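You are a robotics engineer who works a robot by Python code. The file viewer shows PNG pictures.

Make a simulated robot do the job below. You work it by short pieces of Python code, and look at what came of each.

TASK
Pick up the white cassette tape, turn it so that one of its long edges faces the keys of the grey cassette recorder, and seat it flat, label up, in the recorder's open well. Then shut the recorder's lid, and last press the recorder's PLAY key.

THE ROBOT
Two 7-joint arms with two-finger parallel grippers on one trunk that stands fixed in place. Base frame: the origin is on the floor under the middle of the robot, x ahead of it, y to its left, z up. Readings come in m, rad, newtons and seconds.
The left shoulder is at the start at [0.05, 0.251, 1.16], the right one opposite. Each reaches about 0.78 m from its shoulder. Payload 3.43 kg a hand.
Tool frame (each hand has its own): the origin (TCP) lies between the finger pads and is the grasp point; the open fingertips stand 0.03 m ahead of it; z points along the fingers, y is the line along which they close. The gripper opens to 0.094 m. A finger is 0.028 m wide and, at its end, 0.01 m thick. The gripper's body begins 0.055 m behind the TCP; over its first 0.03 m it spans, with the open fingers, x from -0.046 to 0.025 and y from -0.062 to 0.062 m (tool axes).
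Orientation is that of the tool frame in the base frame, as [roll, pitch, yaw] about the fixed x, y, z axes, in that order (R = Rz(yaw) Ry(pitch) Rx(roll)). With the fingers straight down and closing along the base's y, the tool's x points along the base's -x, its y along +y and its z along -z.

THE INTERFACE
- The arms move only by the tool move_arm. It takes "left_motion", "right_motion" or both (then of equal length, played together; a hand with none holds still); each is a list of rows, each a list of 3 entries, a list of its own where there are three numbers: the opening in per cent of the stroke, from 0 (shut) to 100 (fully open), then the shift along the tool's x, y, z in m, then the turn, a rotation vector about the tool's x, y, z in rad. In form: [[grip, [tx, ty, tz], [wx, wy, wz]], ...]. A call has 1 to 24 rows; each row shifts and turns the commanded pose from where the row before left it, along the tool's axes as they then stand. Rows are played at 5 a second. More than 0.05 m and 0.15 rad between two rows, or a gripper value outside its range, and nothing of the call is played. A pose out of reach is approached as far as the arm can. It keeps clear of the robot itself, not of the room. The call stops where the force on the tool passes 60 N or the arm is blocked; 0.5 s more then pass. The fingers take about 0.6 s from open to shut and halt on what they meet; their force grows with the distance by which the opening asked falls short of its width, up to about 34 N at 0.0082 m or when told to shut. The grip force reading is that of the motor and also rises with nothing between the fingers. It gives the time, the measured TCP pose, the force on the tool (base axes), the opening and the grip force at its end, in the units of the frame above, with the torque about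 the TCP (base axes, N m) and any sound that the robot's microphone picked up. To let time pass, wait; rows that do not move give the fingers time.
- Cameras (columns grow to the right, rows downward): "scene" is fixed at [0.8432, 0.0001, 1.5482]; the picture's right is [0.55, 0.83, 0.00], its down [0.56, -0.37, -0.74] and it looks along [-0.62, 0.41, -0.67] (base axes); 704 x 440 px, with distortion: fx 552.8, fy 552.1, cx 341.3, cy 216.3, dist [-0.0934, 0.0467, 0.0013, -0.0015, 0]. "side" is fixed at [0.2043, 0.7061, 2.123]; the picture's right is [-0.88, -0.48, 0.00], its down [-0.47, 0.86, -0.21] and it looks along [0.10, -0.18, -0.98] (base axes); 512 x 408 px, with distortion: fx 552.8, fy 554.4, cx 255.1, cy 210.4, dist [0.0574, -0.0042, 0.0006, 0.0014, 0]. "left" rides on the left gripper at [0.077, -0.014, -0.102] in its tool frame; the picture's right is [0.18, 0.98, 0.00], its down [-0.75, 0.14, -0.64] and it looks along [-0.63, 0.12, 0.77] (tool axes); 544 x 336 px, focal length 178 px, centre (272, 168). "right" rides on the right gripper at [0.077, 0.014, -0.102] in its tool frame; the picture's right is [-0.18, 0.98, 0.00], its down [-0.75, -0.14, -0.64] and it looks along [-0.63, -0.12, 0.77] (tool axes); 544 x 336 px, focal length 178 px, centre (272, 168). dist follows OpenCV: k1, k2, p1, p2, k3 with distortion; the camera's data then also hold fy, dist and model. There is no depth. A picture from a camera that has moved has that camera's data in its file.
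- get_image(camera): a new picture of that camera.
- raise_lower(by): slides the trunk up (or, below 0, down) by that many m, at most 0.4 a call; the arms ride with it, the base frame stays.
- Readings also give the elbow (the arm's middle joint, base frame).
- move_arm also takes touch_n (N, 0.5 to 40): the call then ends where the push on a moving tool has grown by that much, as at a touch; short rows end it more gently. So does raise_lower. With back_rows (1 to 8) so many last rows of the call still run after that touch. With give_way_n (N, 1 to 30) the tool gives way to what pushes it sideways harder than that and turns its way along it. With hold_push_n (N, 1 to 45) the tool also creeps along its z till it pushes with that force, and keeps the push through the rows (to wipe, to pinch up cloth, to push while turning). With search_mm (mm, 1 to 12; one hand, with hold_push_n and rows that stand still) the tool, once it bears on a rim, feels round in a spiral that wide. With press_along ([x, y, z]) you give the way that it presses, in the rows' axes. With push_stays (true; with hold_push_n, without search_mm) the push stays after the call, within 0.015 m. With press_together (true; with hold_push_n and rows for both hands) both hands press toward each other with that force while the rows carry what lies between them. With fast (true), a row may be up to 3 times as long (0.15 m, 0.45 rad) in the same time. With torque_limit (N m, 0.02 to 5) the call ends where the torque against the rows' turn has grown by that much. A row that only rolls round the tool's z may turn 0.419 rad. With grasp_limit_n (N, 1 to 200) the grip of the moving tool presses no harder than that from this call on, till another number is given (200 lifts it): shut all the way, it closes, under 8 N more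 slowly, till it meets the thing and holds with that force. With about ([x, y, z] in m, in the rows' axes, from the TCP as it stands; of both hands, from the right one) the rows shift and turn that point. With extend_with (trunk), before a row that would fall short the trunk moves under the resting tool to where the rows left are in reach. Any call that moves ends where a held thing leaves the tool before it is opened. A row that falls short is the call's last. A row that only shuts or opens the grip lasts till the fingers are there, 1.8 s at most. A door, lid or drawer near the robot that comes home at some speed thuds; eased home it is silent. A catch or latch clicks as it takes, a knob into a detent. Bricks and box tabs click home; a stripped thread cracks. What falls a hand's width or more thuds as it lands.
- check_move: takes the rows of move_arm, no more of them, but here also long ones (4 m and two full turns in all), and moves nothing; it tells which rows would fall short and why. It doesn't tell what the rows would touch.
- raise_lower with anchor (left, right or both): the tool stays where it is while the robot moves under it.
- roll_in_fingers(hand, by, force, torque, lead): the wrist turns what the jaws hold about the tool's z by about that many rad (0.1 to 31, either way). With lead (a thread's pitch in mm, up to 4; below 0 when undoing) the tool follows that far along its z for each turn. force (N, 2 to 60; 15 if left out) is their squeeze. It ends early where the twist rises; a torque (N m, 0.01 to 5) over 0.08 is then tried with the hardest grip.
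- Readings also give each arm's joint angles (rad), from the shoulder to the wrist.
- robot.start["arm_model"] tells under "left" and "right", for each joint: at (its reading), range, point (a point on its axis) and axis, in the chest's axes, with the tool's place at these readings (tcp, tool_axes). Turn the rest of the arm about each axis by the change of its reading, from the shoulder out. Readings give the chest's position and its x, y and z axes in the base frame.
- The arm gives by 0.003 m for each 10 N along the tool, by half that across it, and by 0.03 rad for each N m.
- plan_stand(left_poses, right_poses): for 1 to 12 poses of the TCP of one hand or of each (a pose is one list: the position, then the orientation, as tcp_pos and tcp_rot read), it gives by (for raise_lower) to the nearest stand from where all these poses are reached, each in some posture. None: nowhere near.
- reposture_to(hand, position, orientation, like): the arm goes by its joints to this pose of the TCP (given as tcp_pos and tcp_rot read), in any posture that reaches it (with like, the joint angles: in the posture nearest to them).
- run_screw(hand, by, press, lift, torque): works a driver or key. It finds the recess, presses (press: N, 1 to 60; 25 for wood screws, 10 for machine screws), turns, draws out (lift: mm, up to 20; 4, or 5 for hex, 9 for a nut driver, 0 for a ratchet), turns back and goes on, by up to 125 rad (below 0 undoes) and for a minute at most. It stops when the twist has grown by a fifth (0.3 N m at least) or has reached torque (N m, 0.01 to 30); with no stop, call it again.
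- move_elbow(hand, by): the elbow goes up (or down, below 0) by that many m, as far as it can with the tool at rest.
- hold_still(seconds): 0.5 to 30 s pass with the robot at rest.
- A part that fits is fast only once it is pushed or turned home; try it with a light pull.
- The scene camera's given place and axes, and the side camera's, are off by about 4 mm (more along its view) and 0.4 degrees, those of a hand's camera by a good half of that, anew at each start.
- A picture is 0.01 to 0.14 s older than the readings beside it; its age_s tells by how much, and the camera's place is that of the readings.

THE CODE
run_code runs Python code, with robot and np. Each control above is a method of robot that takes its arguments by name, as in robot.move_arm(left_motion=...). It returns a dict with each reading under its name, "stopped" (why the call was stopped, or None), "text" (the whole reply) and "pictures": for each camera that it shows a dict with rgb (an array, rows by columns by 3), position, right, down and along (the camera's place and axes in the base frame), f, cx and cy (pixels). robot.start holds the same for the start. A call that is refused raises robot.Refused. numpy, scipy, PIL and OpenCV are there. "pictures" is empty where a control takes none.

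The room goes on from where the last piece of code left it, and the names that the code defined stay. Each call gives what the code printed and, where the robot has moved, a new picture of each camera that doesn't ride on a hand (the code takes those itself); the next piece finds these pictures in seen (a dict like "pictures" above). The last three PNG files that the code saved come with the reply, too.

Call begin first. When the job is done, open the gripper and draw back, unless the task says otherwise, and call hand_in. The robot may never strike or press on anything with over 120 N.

Request:
begin()

```text
The code runs in /workdir/runs/start0.
clock: 0.0
left_tcp_pos: [0.3069, 0.4182, 1.1588]
left_tcp_rot: [-3.14, 0.001, 3.141]
left_ft_force: [0.1, -0.1, -0.5]
left_torque: [-0.01, -0.01, 0.0]
left_gripper_width: 0.0938
left_grasp_force: 0.0
left_joint angles: [0.19, 1.972, 0.209, 1.955, 2.101, -1.775, 0.443]
left_elbow: [0.0464, 0.522, 1.2821]
right_tcp_pos: [0.3399, 0.0039, 1.1054]
right_tcp_rot: [-3.14, 0.001, -3.142]
right_ft_force: [0.2, -0.8, 0.1]
right_torque: [0.03, 0.0, 0.01]
right_gripper_width: 0.094
right_grasp_force: 0.1
right_joint angles: [1.868, 0.164, -1.422, 1.73, -1.248, 1.712, -1.532]
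right_elbow: [0.3341, -0.279, 1.2493]
trunk travel left (down, up): [-0.375, 0.057]
chest position: [0.0006, -0.0002, 1.1605]
chest axes: [[1.0, -0.0002, 0.0], [0.0002, 1.0, 0.0], [0.0, 0.0, 1.0]]
at 0 s; pictures: scene, side
```

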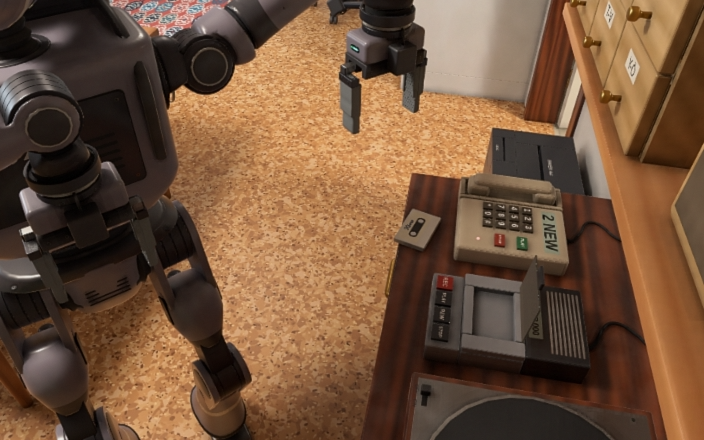

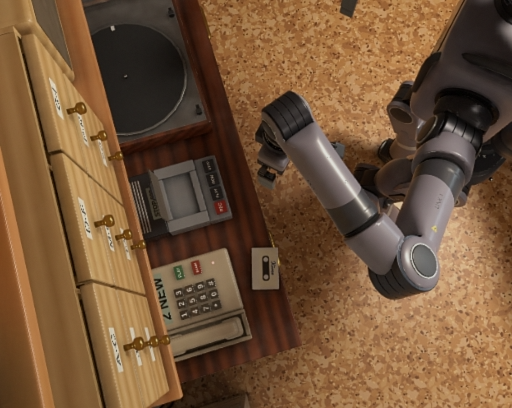

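```python
import cv2
from PIL import Image
print(robot.start.keys())
print(robot.start['arm_model'])
P=robot.start['pictures']
for k,v in P.items():
    print(k,{a:(b if a!='rgb' else b.shape) for a,b in v.items()})
def crop(pic,x0,y0,x1,y1,s,name):
    im=Image.fromarray(pic['rgb'][y0:y1,x0:x1]).resize(((x1-x0)*s,(y1-y0)*s),Image.BICUBIC); im.save(name)
crop(P['scene'],380,160,640,420,4,'a.png')
crop(P['side'],110,130,320,380,4,'b.png')
l=robot.get_image(camera='left'); r=robot.get_image(camera='right')
print(l.keys()); print(l['text'])
Image.fromarray(np.vstack([l['pictures']['left']['rgb'],r['pictures']['right']['rgb']])).resize((1088,1344)).save('c.png')
print({a:(b if a!='rgb' else b.shape) for a,b in l['pictures']['left'].items()})
```

```text
dict_keys(['stopped', 'text', 'clock', 'left_tcp_pos', 'left_tcp_rot', 'left_ft_force', 'left_torque', 'left_gripper_width', 'left_grasp_force', 'left_joint angles', 'left_elbow', 'right_tcp_pos', 'right_tcp_rot', 'right_ft_force', 'right_torque', 'right_gripper_width', 'right_grasp_force', 'right_joint angles', 'right_elbow', 'trunk travel left (down, up)', 'chest position', 'chest axes', 'pictures', 'arm_model'])
{'left': {'at': [0.18989, 1.9717, 0.21014, 1.95442, 2.10085, -1.77448, 0.44349], 'range': [[-1.15192, 2.96706], [-0.40143, 2.56563], [-2.56563, 2.56563], [0.03491, 2.51327], [-2.86234, 2.86234], [-2.00713, 2.00713], [-3.00197, 3.00197]], 'point': [[0.05, 0.1867, 0.0], [0.05, 0.2511, 0.0], [0.0434, 0.3333, 0.0342], [0.0466, 0.5235, 0.1215], [0.1336, 0.5013, 0.1501], [0.3069, 0.419, 0.1898], [0.3069, 0.419, 0.1348]], 'axis': [[0.0, -1.0, 0.0], [0.982, 0.0, 0.1887], [0.0736, -0.9207, -0.3832], [0.3748, 0.3816, -0.8449], [-0.8846, 0.42, -0.2027], [-0.429, -0.9033, 0.0001], [-0.0003, 0.0003, 1.0]], 'slides': [False, False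, False, False, False, False, False], 'tcp': [0.3069, 0.419, -0.0002], 'tool_axes': [[-1.0, -0.0002, -0.0003], [-0.0002, 1.0, -0.0003], [0.0003, -0.0003, -1.0]]}, 'right': {'at': [1.8668, 0.16458, -1.42175, 1.72892, -1.24791, 1.71217, -1.5324], 'range': [[-1.15192, 2.96706], [-0.40143, 2.56563], [-2.56563, 2.56563], [0.03491, 2.51327], [-2.86234, 2.86234], [-2.00713, 2.00713], [-3.00197, 3.00197]], 'point': [[0.05, -0.1867, 0.0], [0.05, -0.2511, 0.0], [0.1342, -0.2658, 0.0257], [0.3331, -0.2804, 0.0894], [0.3485, -0.1894, 0.1087], [0.341, 0.0043, 0.1365], [0.341, 0.0044, 0.0815]], 'axis': [[0.0, -1.0, 0.0], [0.2916, 0.0, -0.9565], [0.9436, -0.1638, 0.2877], [-0.3117, -0.1464, 0.9388], [-0.0382, 0.9892, 0.1416], [-0.9993, -0.0387, 0.0002], [-0.0002, 0.0007, -1.0]], 'slides': [False, False, False, False, False, False, False], 'tcp': [0.341, 0.0045, -0.0535], 'tool_axes': [[-1.0, -0.0002, 0.0002], [-0.0002, 1.0, 0.0007], [-0.0002, 0.0007, -1.0]]}}
scene {'position': array([8.4320e-01, 1.0000e-04, 1.5482e+00]), 'right': array([0.5549, 0.8319, 0.    ]), 'down': array([ 0.5557, -0.3707, -0.7442]), 'along': array([-0.6191,  0.413 , -0.668 ]), 'f': 552.8, 'cx': 341.3, 'cy': 216.3, 'fy': 552.1, 'dist': array([-0.0934,  0.0467,  0.0013, -0.0015,  0.    ]), 'model': 'radial', 'age_s': 0.064, 'rgb': (440, 704, 3)}
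right {'position': array([0.266 , 0.0192, 1.2085]), 'right': array([ 1.847e-01,  9.828e-01, -1.000e-04]), 'down': array([ 0.7546, -0.1418,  0.6406]), 'along': array([ 0.6296, -0.1184, -0.7679]), 'f': 177.5, 'cx': 272.0, 'cy': 168.0, 'age_s': 0.036, 'rgb': (336, 544, 3)}
left {'position': array([0.2309, 0.4051, 1.2598]), 'right': array([-1.843e-01,  9.829e-01, -4.000e-04]), 'down': array([0.752 , 0.1412, 0.6439]), 'along': array([ 0.6329,  0.1183, -0.7651]), 'f': 177.5, 'cx': 272.0, 'cy': 168.0, 'age_s': 0.015, 'rgb': (336, 544, 3)}
side {'position': array([0.2043, 0.7061, 2.123 ]), 'right': array([-0.8766, -0.4813,  0.    ]), 'down': array([-0.4707,  0.8573, -0.2085]), 'along': array([ 0.1003, -0.1828, -0.978 ]), 'f': 552.8, 'cx': 255.1, 'cy': 210.4, 'fy': 554.4, 'dist': array([ 0.0574, -0.0042,  0.0006,  0.0014,  0.    ]), 'model': 'radial', 'age_s': 0.088, 'rgb': (408, 512, 3)}
dict_keys(['stopped', 'text', 'taken', 'pictures'])
taken
{'position': array([0.2309, 0.4051, 1.2598]), 'right': array([-1.843e-01,  9.829e-01, -4.000e-04]), 'down': array([0.752 , 0.1412, 0.6439]), 'along': array([ 0.6329,  0.1183, -0.7651]), 'f': 177.5, 'cx': 272.0, 'cy': 168.0, 'age_s': 0.015, 'rgb': (336, 544, 3)}
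at 0 s; pictures: a.png, b.png, c.png
```

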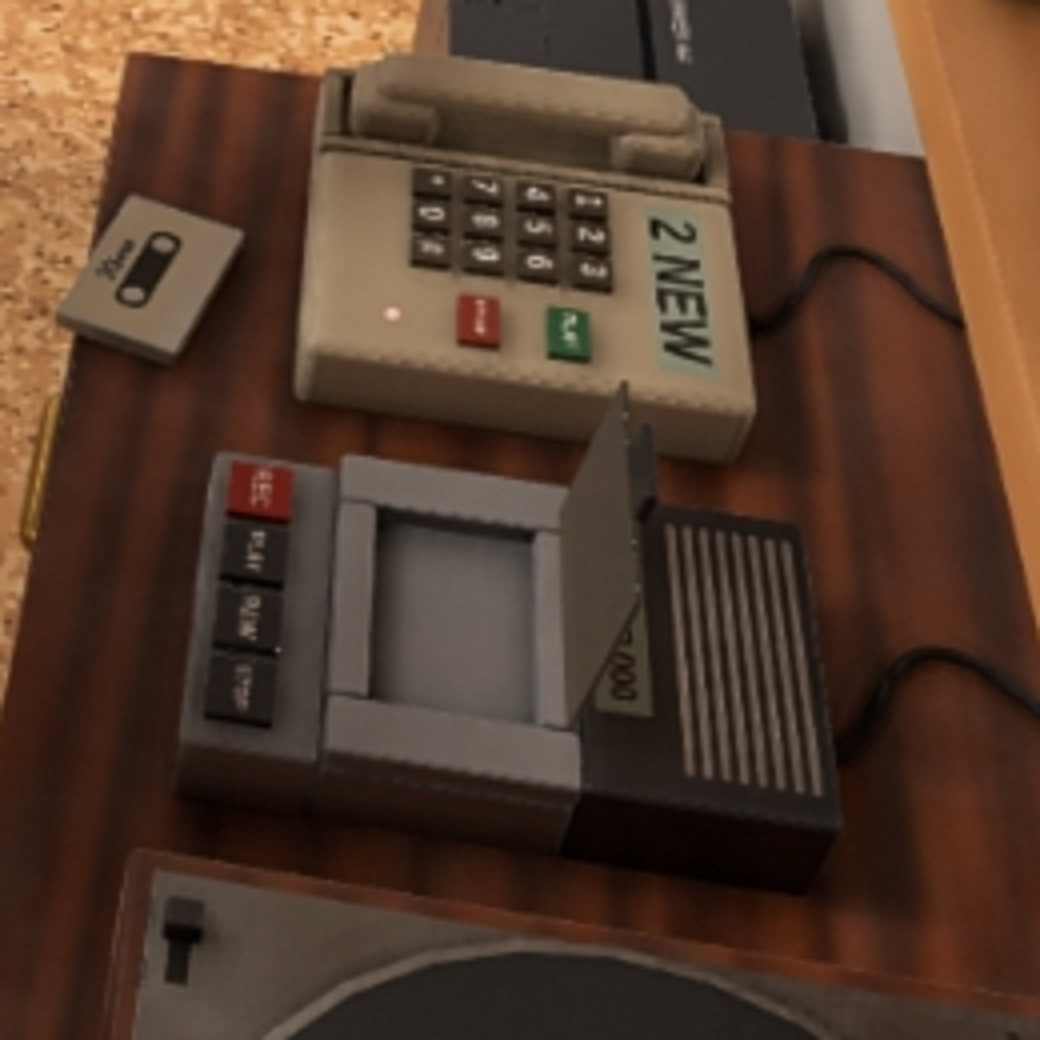

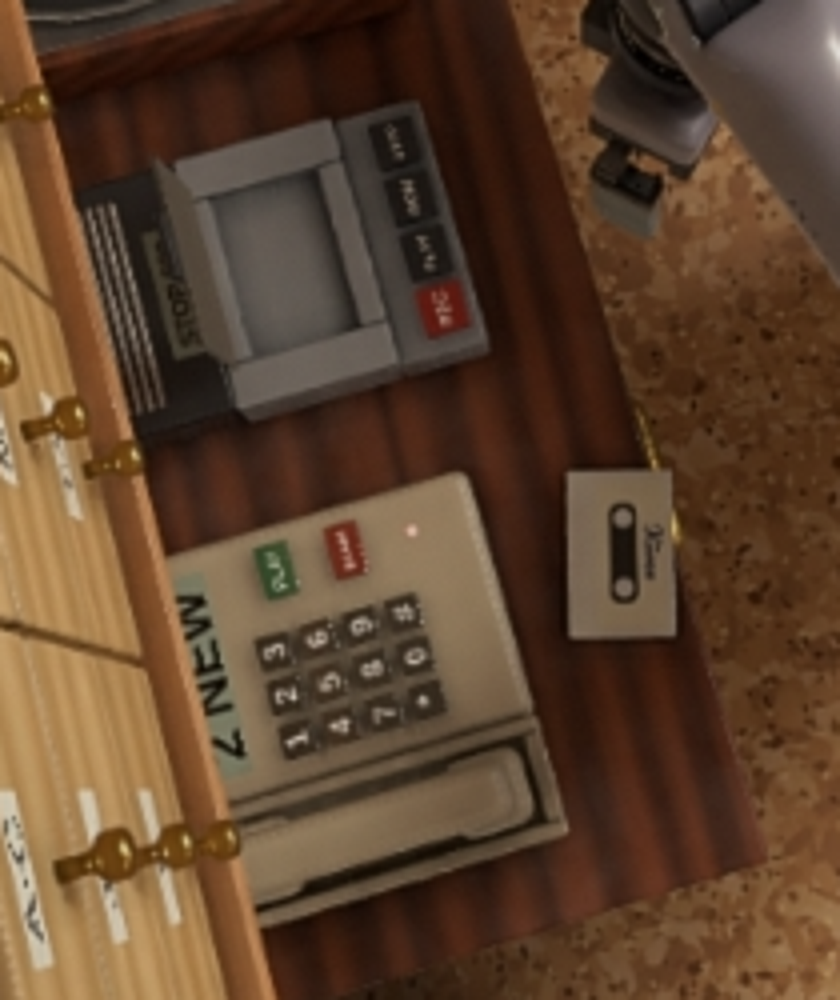

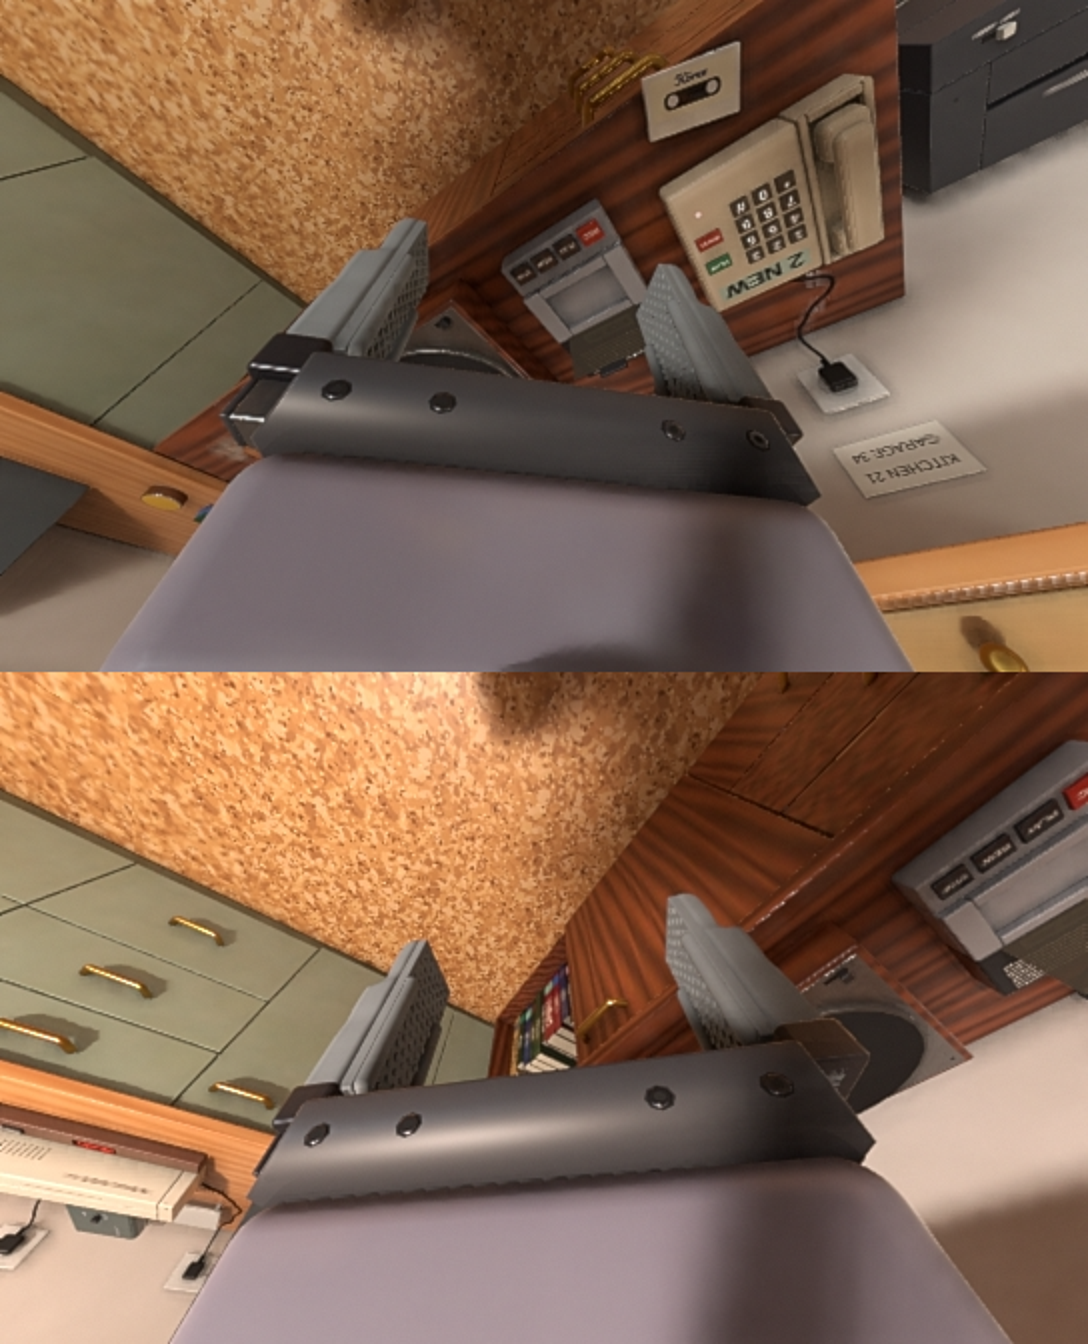

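```python
from scipy.spatial.transform import Rotation as Rot
from scipy.optimize import least_squares
np.set_printoptions(precision=4,suppress=True)
def camR(p): return np.array([p['right'],p['down'],p['along']])
def Kof(p): return np.array([[p['f'],0,p['cx']],[0,p.get('fy',p['f']),p['cy']],[0,0,1]])
def ray(p,uv):
    d=p.get('dist',np.zeros(5))
    n=cv2.undistortPoints(np.array([[uv]],float),Kof(p),np.array(d,float))[0,0]
    v=camR(p).T@np.array([n[0],n[1],1]); return np.array(p['position']),v/np.linalg.norm(v)
def proj(p,X):
    X=np.atleast_2d(X); c=(X-p['position'])@camR(p).T
    uv,_=cv2.projectPoints(c,np.zeros(3),np.zeros(3),Kof(p),np.array(p.get('dist',np.zeros(5)),float)); return uv[:,0]
def tri(obs):
    A=np.zeros((3,3));b=np.zeros(3)
    for p,uv in obs:
        o,d=ray(p,uv);M=np.eye(3)-np.outer(d,d);A+=M;b+=M@o
    X=np.linalg.solve(A,b)
    return X,[np.round(proj(p,X)[0]-uv,1) for p,uv in obs]
def onz(p,uv,z):
    o,d=ray(p,uv);return o+d*(z-o[2])/d[2]
S0=P['scene'];D0=P['side'];L0=l['pictures']['left'];R0=r['pictures']['right']
sc=lambda u,v:(S0,np.array([380+u/4,160+v/4]))
sd=lambda u,v:(D0,np.array([110+u/4,130+v/4]))
lf=lambda u,v:(L0,np.array([u/2,v/2]))
rt=lambda u,v:(R0,np.array([u/2,(v-672)/2]))
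pts={'A':[sc(133,196),sd(677,637),lf(740,41)],'B':[sc(244,231),sd(569,637),lf(740,111)],'C':[sc(175,357),sd(567,471),lf(651,142)],'D':[sc(58,317),sd(672,470),lf(641,77)],
'tablecorner':[sc(128,54),sd(768,858)],
'REC':[sc(261,487),sd(442,308),lf(590,230)],'PLAY':[sc(254,550),sd(427,252),lf(567,248),rt(1040,820)],'REW':[sc(247,617),sd(411,198),rt(993,853)],'STOP':[sc(240,688),sd(395,144),rt(952,883)],
'wellFL':[sc(377,505),sd(359,326)],'wellFR':[sc(369,696),sd(318,168)],'wellBL':[sc(533,531),sd(243,360)],'wellBR':[sc(535,724),sd(205,200)],
'bodyFL':[sc(343,456),sd(397,368)],'bodyFR':[sc(324,757),sd(332,119)],'lidR':[sc(640,600),sd(155,158)],'lidL':[sc(625,382),sd(205,350)]}
for k,o in pts.items(): print(k,*tri(o))
```

```text
A [0.2    0.6018 0.7904] [array([-3.2, -0.6]), array([-1.5,  1.2]), array([-0.5,  1.9])]
B [0.2554 0.6324 0.792 ] [array([-2.3, -0.6]), array([-1. ,  1.1]), array([-0.9,  1.3])]
C [0.304  0.546  0.7896] [array([-2.3, -0.6]), array([-0.9,  1.4]), array([-0.9,  1.3])]
D [0.2484 0.5146 0.7882] [array([-3.5, -0.5]), array([-0.9,  1.4]), array([-0.2,  2.6])]
tablecorner [0.0945 0.6876 0.7797] [array([-2.3, -0.4]), array([-2.1,  0.6])]
REC [0.4121 0.4992 0.8233] [array([-2.8,  0.5]), array([0.3, 1.7]), array([-0.1,  2.2])]
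PLAY [0.437  0.4744 0.8269] [array([-2.1, -1.2]), array([0. , 1.6]), array([-0. ,  0.9]), array([-2.8,  1.9])]
REW [0.4633 0.449  0.8273] [array([-1.4, -1.2]), array([-0.3,  1.1]), array([-2. ,  1.7])]
STOP [0.4891 0.4238 0.8274] [array([-1. , -1.3]), array([-0.3,  0.8]), array([-1.8,  1.2])]
wellFL [0.4529 0.5319 0.8313] [array([-1.2, -0.2]), array([-0.8,  0.1])]
wellFR [0.5238 0.4595 0.8311] [array([-1.5, -0.3]), array([-1. ,  0.2])]
wellBL [0.5017 0.5811 0.8286] [array([0.3, 0. ]), array([ 0.2, -0. ])]
wellBR [0.5719 0.5077 0.8291] [array([0.1, 0. ]), array([ 0.1, -0. ])]
bodyFL [0.4212 0.5426 0.8268] [array([-1.2, -0.2]), array([-0.8,  0.2])]
bodyFR [0.533  0.4277 0.8265] [array([-1.6, -0.3]), array([-1. ,  0.2])]
lidR [0.5867 0.5155 0.9173] [array([-2.1, -0.3]), array([-1.3,  0.1])]
lidL [0.5065 0.5971 0.9155] [array([-2.3, -0.3]), array([-1.6,  0.2])]
at 0 s; pictures: none, as the robot has not moved
```

```python
crop(P['scene'],520,0,704,440,3,'a.png')
crop(P['side'],0,0,220,408,3,'b.png')
def plane(p,a,b):
    o,d1=ray(p,np.array(a,float));_,d2=ray(p,np.array(b,float));n=np.cross(d1,d2);return o,n/np.linalg.norm(n)
def hit(p,uv,pl):
    o,d=ray(p,np.array(uv,float));return o+d*((pl[0]-o)@pl[1])/(d@pl[1])
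pl=plane(S0,(563,10),(665,435))
for uv in [(78,0),(135,190),(184,398)]: print(hit(D0,uv,pl))
for s in [(606,97),(588,42),(633,14)]:
    for d in [(168,341),(153,342),(138,344),(141,245),(126,236),(108,221),(118,156),(101,136),(81,108)]:
        X,e=tri([(S0,np.array(s,float)),(D0,np.array(d,float))])
        if np.abs(e).max()<7: print(s,d,X,e)
```

```text
[0.7959 0.3308 1.1631]
[0.4917 0.6034 1.2168]
[0.2513 0.8503 1.2164]
(606, 97) (126, 236) [0.4836 0.6793 1.1674] [array([-4.8, -0.1]), array([-3.7,  0.2])]
(606, 97) (108, 221) [0.5071 0.6645 1.1833] [array([ 6.5, -0.1]), array([ 5. , -0.2])]
(606, 97) (118, 156) [0.5449 0.5696 1.2304] [array([-2.1, -0. ]), array([-1.4,  0. ])]
(588, 42) (153, 342) [0.351  0.8115 1.1669] [array([-5.2, -0. ]), array([-4.9,  0.6])]
(588, 42) (138, 344) [0.3607 0.8188 1.169 ] [array([ 2.7, -0.1]), array([ 2.6, -0.3])]
(588, 42) (141, 245) [0.4341 0.6808 1.2297] [array([-2.7,  0. ]), array([-2.2,  0.2])]
(588, 42) (126, 236) [0.4511 0.6738 1.2383] [array([ 6.1, -0.2]), array([ 5. , -0.4])]
(633, 14) (108, 221) [0.4847 0.6759 1.288 ] [array([-4.7,  0.3]), array([-3.7,  0.1])]
(633, 14) (101, 136) [0.5446 0.57   1.3303] [array([-1.2,  0.1]), array([-0.8, -0. ])]
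at 0 s; pictures: a.png, b.png
```

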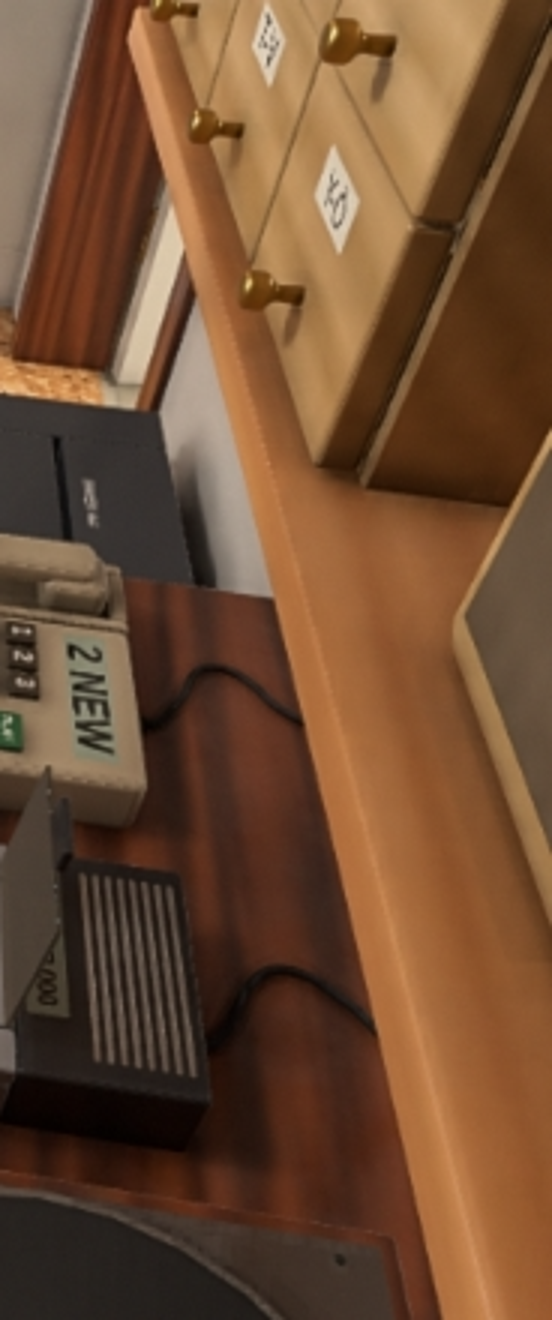

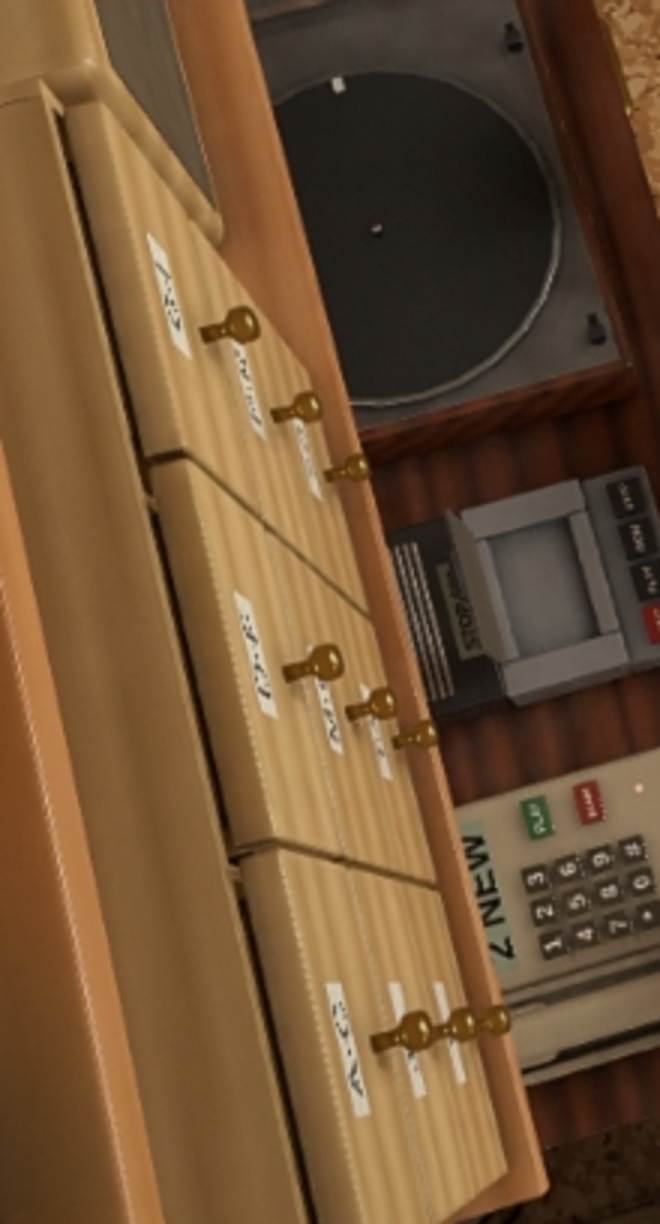

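```python
last=robot.start
def pose(res=None,hand='left'):
    res=res or last
    return np.array(res[hand+'_tcp_pos']),Rot.from_euler('xyz',res[hand+'_tcp_rot']).as_matrix()
def Rdown(ang):  # tool y at heading ang (deg), fingers down
    a=np.radians(ang);y=np.array([np.cos(a),np.sin(a),0]);z=np.array([0,0,-1.]);return np.column_stack([np.cross(y,z),y,z])
def rows_to(p0,R0,p1,R1,grip,step=0.03,astep=0.1,n=None):
    rv=Rot.from_matrix(R0.T@R1).as_rotvec()
    if n is None: n=max(1,int(np.ceil(max(np.linalg.norm(p1-p0)/step,np.linalg.norm(rv)/astep))))
    rows=[];R=R0.copy()
    for i in range(n):
        rows.append([float(grip),(R.T@(p1-p0)/n).tolist(),(rv/n).tolist()]);R=R@Rot.from_rotvec(rv/n).as_matrix()
    return rows
def show(res,hand='left'):
    p,R=pose(res,hand)
    print('t',res['clock'],'stop',res['stopped'],'p',p,'y',R[:,1],'z',R[:,2],'F',res[hand+'_ft_force'],'T',res[hand+'_torque'],'w',res[hand+'_gripper_width'],'g',res[hand+'_grasp_force'])
    for ln in res['text'].split('\n'):
        if any(s in ln.lower() for s in ['sound','click','thud','heard','short','micro']): print('  !!',ln)
G=100
def go(p1=None,R1=None,grip=None,step=0.03,astep=0.1,hand='left',d=None,**kw):
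    global last,G
    p0,R0=pose(last,hand)
    if grip is not None: G=grip
    if d is not None: p1=p0+np.array(d)
    p1=p0 if p1 is None else np.array(p1,float);R1=R0 if R1 is None else R1
    rows=rows_to(p0,R0,p1,R1,G,step,astep)
    for i in range(0,len(rows),24):
        last=robot.move_arm(**{hand+'_motion':rows[i:i+24]},**kw)
        if last['stopped']: break
    show(last,hand);return last
def snap(name=None,cam='left',s=2):
    p=robot.get_image(camera=cam)['pictures'][cam]
    if name:
        h,w=p['rgb'].shape[:2];Image.fromarray(p['rgb']).resize((w*s,h*s),Image.BICUBIC).save(name)
    return p
p0,R0_=pose()
tg=np.array([0.252,0.574,0.90])
print(robot.check_move(left_motion=rows_to(p0,R0_,tg,Rdown(29),100))['text'])
```

```text
every row is in reach
at 0 s; pictures: scene, side
```

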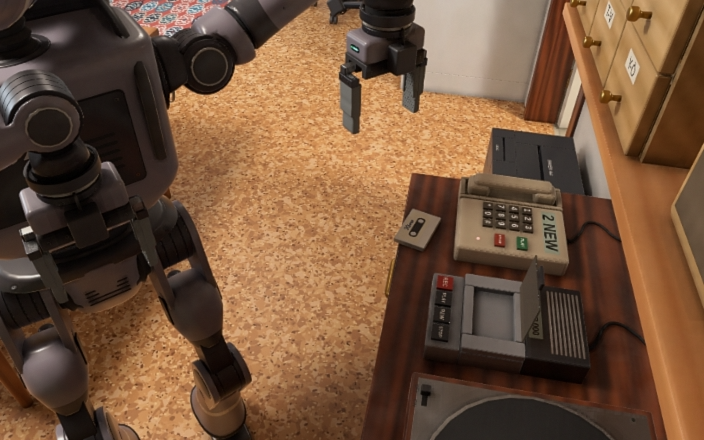

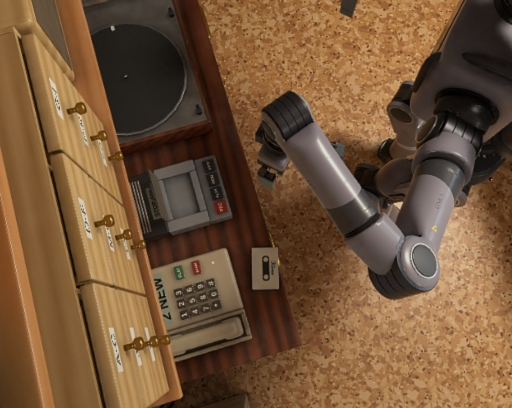

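```python
go([0.252,0.574,0.92],Rdown(29))
print(last['text'])
C1=snap('a.png')
```

```text
t 2.7 stop None p [0.2532 0.5747 0.9208] y [0.8741 0.4857 0.0016] z [ 0.0028 -0.0018 -1.    ] F [-0.6, 1.4, -0.9] T [0.04, 0.02, 0.03] w 0.0938 g 0.1
clock: 2.7
left_tcp_pos: [0.2532, 0.5747, 0.9208]
left_tcp_rot: [3.14, 0.003, 2.078]
left_ft_force: [-0.6, 1.4, -0.9]
left_torque: [0.04, 0.02, 0.03]
left_gripper_width: 0.0938
left_grasp_force: 0.1
left_joint angles: [0.7, 1.951, -1.157, 1.85, 1.758, -1.096, -1.145]
left_elbow: [-0.0039, 0.5316, 1.2363]
right_tcp_pos: [0.3398, 0.0037, 1.1055]
right_tcp_rot: [3.141, 0.001, -3.142]
right_ft_force: [1.3, 0.9, -0.1]
right_torque: [-0.01, 0.01, 0.01]
right_gripper_width: 0.094
right_grasp_force: 0.0
right_joint angles: [1.864, 0.166, -1.424, 1.731, -1.251, 1.709, -1.531]
right_elbow: [0.3322, -0.2832, 1.2527]
left joints allow a turn about the tool's z of: [1.745, -4.189]
trunk travel left (down, up): [-0.375, 0.057]
chest position: [-0.0013, -0.0002, 1.1624]
chest axes: [[1.0, 0.0, 0.0001], [0.0, 1.0, 0.0002], [-0.0001, -0.0002, 1.0]]
at 3 s; pictures: scene, side, a.png
```

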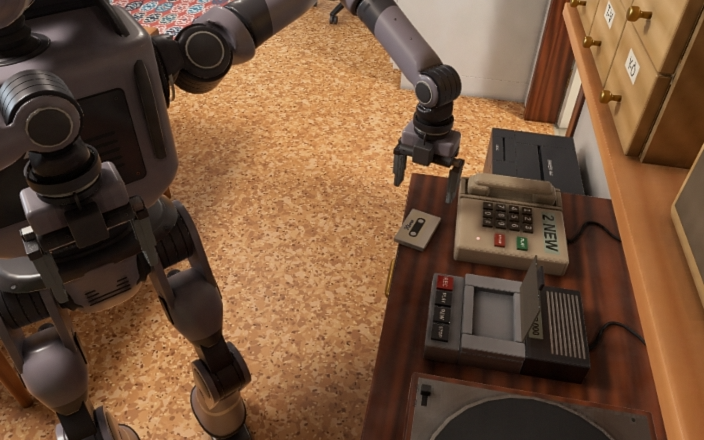

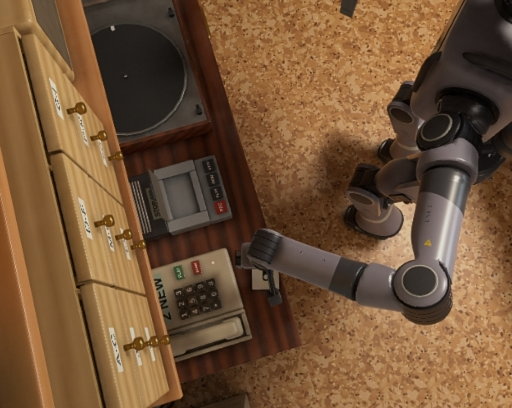

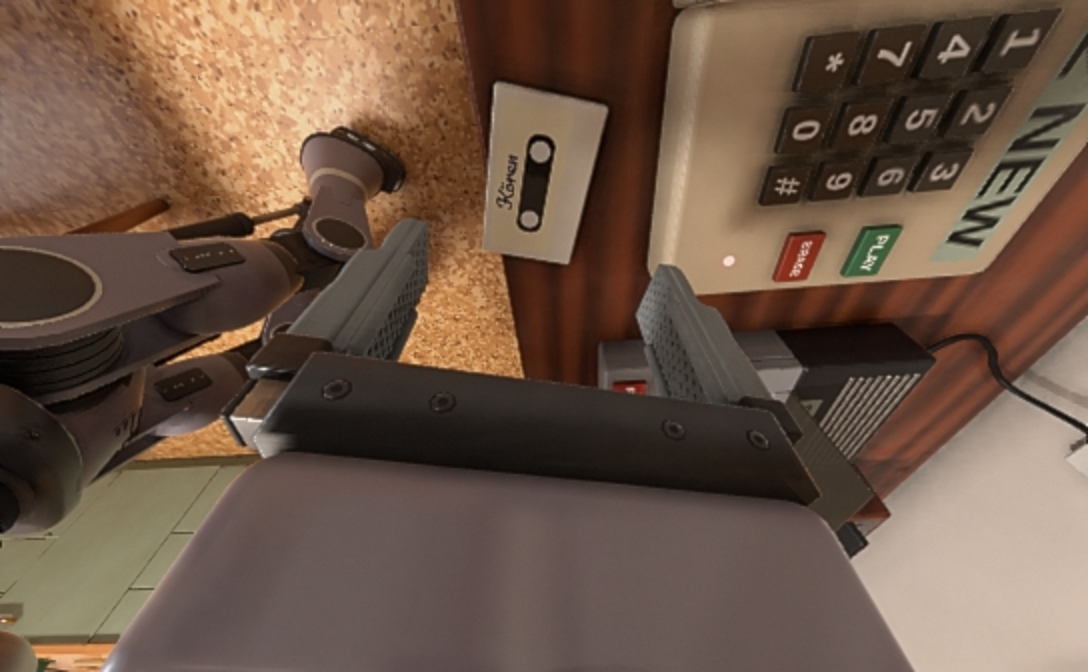

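```python
U=np.array([1,1,0])/2**.5;V=np.array([-1,1,0])/2**.5;Z=np.array([0,0,1.])
def T(u,v,z): return U*u+V*v+Z*z
def uvz(X): return np.array([X@U,X@V,X[2]])
go(T(0.62,0.15,0.95),Rdown(45))
go(T(0.66,0.0,0.94),Rdown(45))
W1=snap('a.png')
go(T(0.69,-0.03,0.92),Rdown(45))
W2=snap('b.png')
```

```text
t 3.8 stop None p [0.3319 0.5441 0.9494] y [ 0.7086  0.7056 -0.0026] z [-0.0054  0.0017 -1.    ] F [1.2, 0.0, 0.6] T [0.0, 0.02, -0.03] w 0.0938 g 0.1
t 5.5 stop None p [0.4664 0.4688 0.94  ] y [0.7016 0.7126 0.0036] z [ 0.0025  0.0026 -1.    ] F [-0.5, 1.1, -0.1] T [0.01, 0.03, 0.07] w 0.0938 g 0.0
t 6.2 stop None p [0.5079 0.4647 0.921 ] y [ 0.7086  0.7056 -0.0026] z [-0.004   0.0003 -1.    ] F [0.5, 0.6, 1.1] T [-0.01, 0.0, 0.01] w 0.0938 g 0.0
at 6 s; pictures: scene, side, a.png, b.png
```

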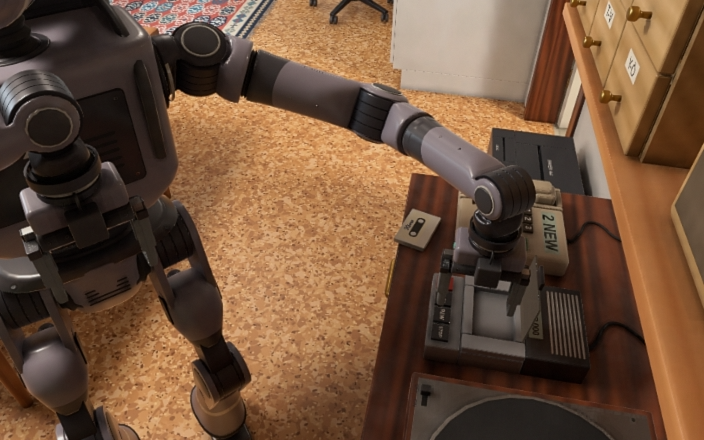

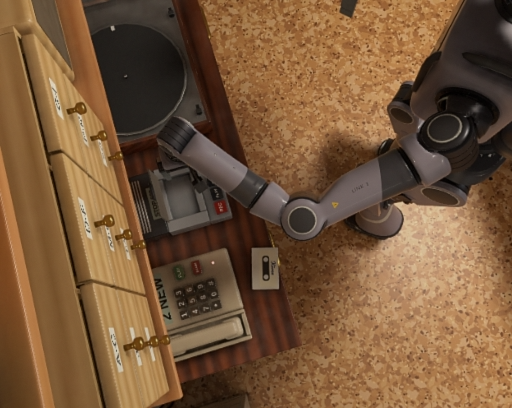

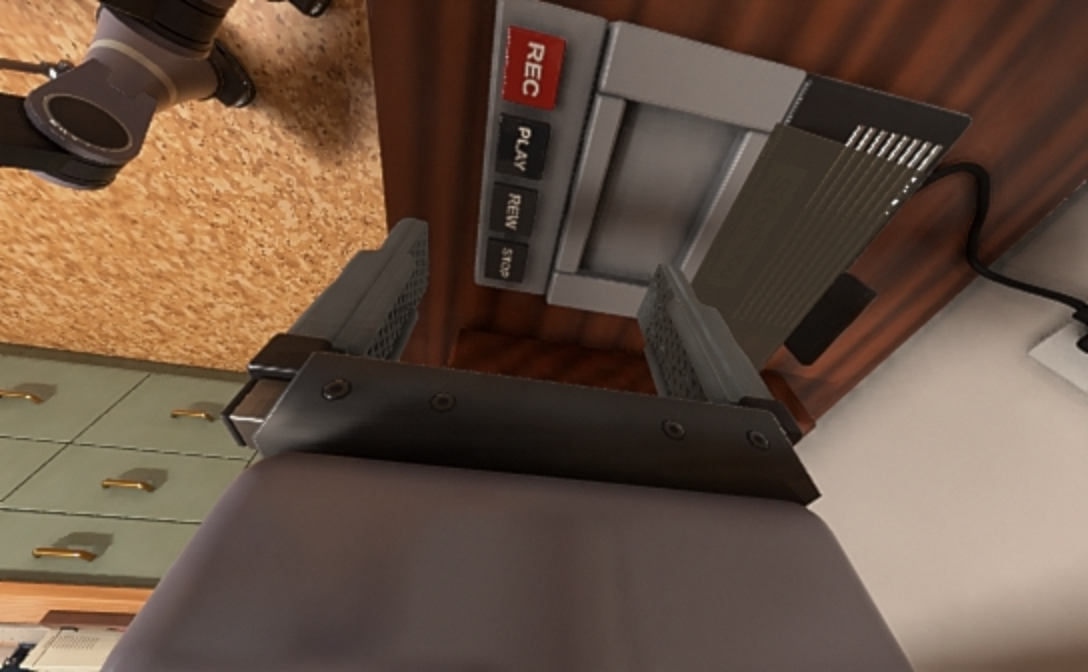

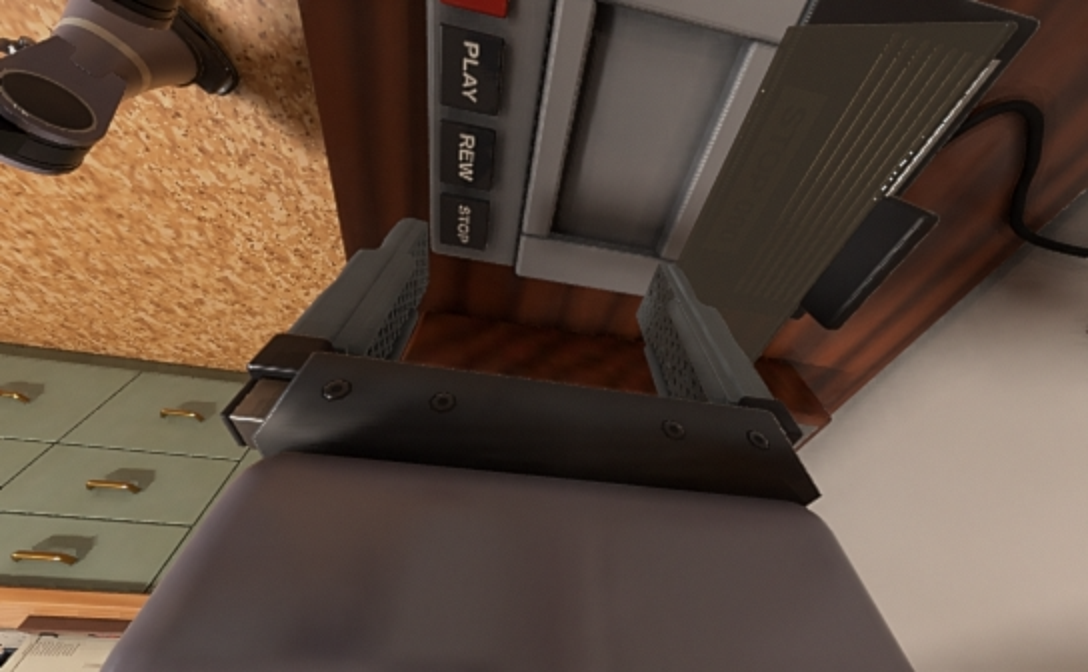

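```python
go(T(0.70,0.0,0.93),Rdown(45))
W3=snap('a.png',s=3)
go(T(0.69,0.05,0.91),Rdown(45))
W4=snap('b.png',s=3)
go(T(0.66,0.0,0.93),Rdown(45))
go(T(0.68,0.0,0.93),Rdown(135))
W5=snap('c.png',s=3)
```

```text
t 7.0 stop None p [0.4962 0.4957 0.9284] y [ 0.7087  0.7056 -0.0006] z [-0.0011  0.0003 -1.    ] F [-0.1, -0.5, -0.5] T [0.02, -0.02, 0.01] w 0.0938 g 0.1
t 7.9 stop None p [0.4532 0.524  0.91  ] y [0.7094 0.7048 0.0016] z [ 0.0004  0.0018 -1.    ] F [0.4, 0.4, -0.9] T [-0.03, 0.0, -0.02] w 0.0938 g 0.0
t 8.9 stop None p [0.4651 0.4681 0.9304] y [0.7037 0.7105 0.0046] z [ 0.0068 -0.0003 -1.    ] F [0.2, 0.3, 0.3] T [0.0, 0.01, 0.04] w 0.0938 g 0.0
t 12.4 stop None p [0.4819 0.4783 0.9293] y [-0.7073  0.7069 -0.0036] z [-0.0038 -0.0089 -1.    ] F [1.1, -0.5, 1.1] T [0.03, 0.0, 0.0] w 0.0938 g 0.1
at 12 s; pictures: scene, side, a.png, b.png, c.png
```

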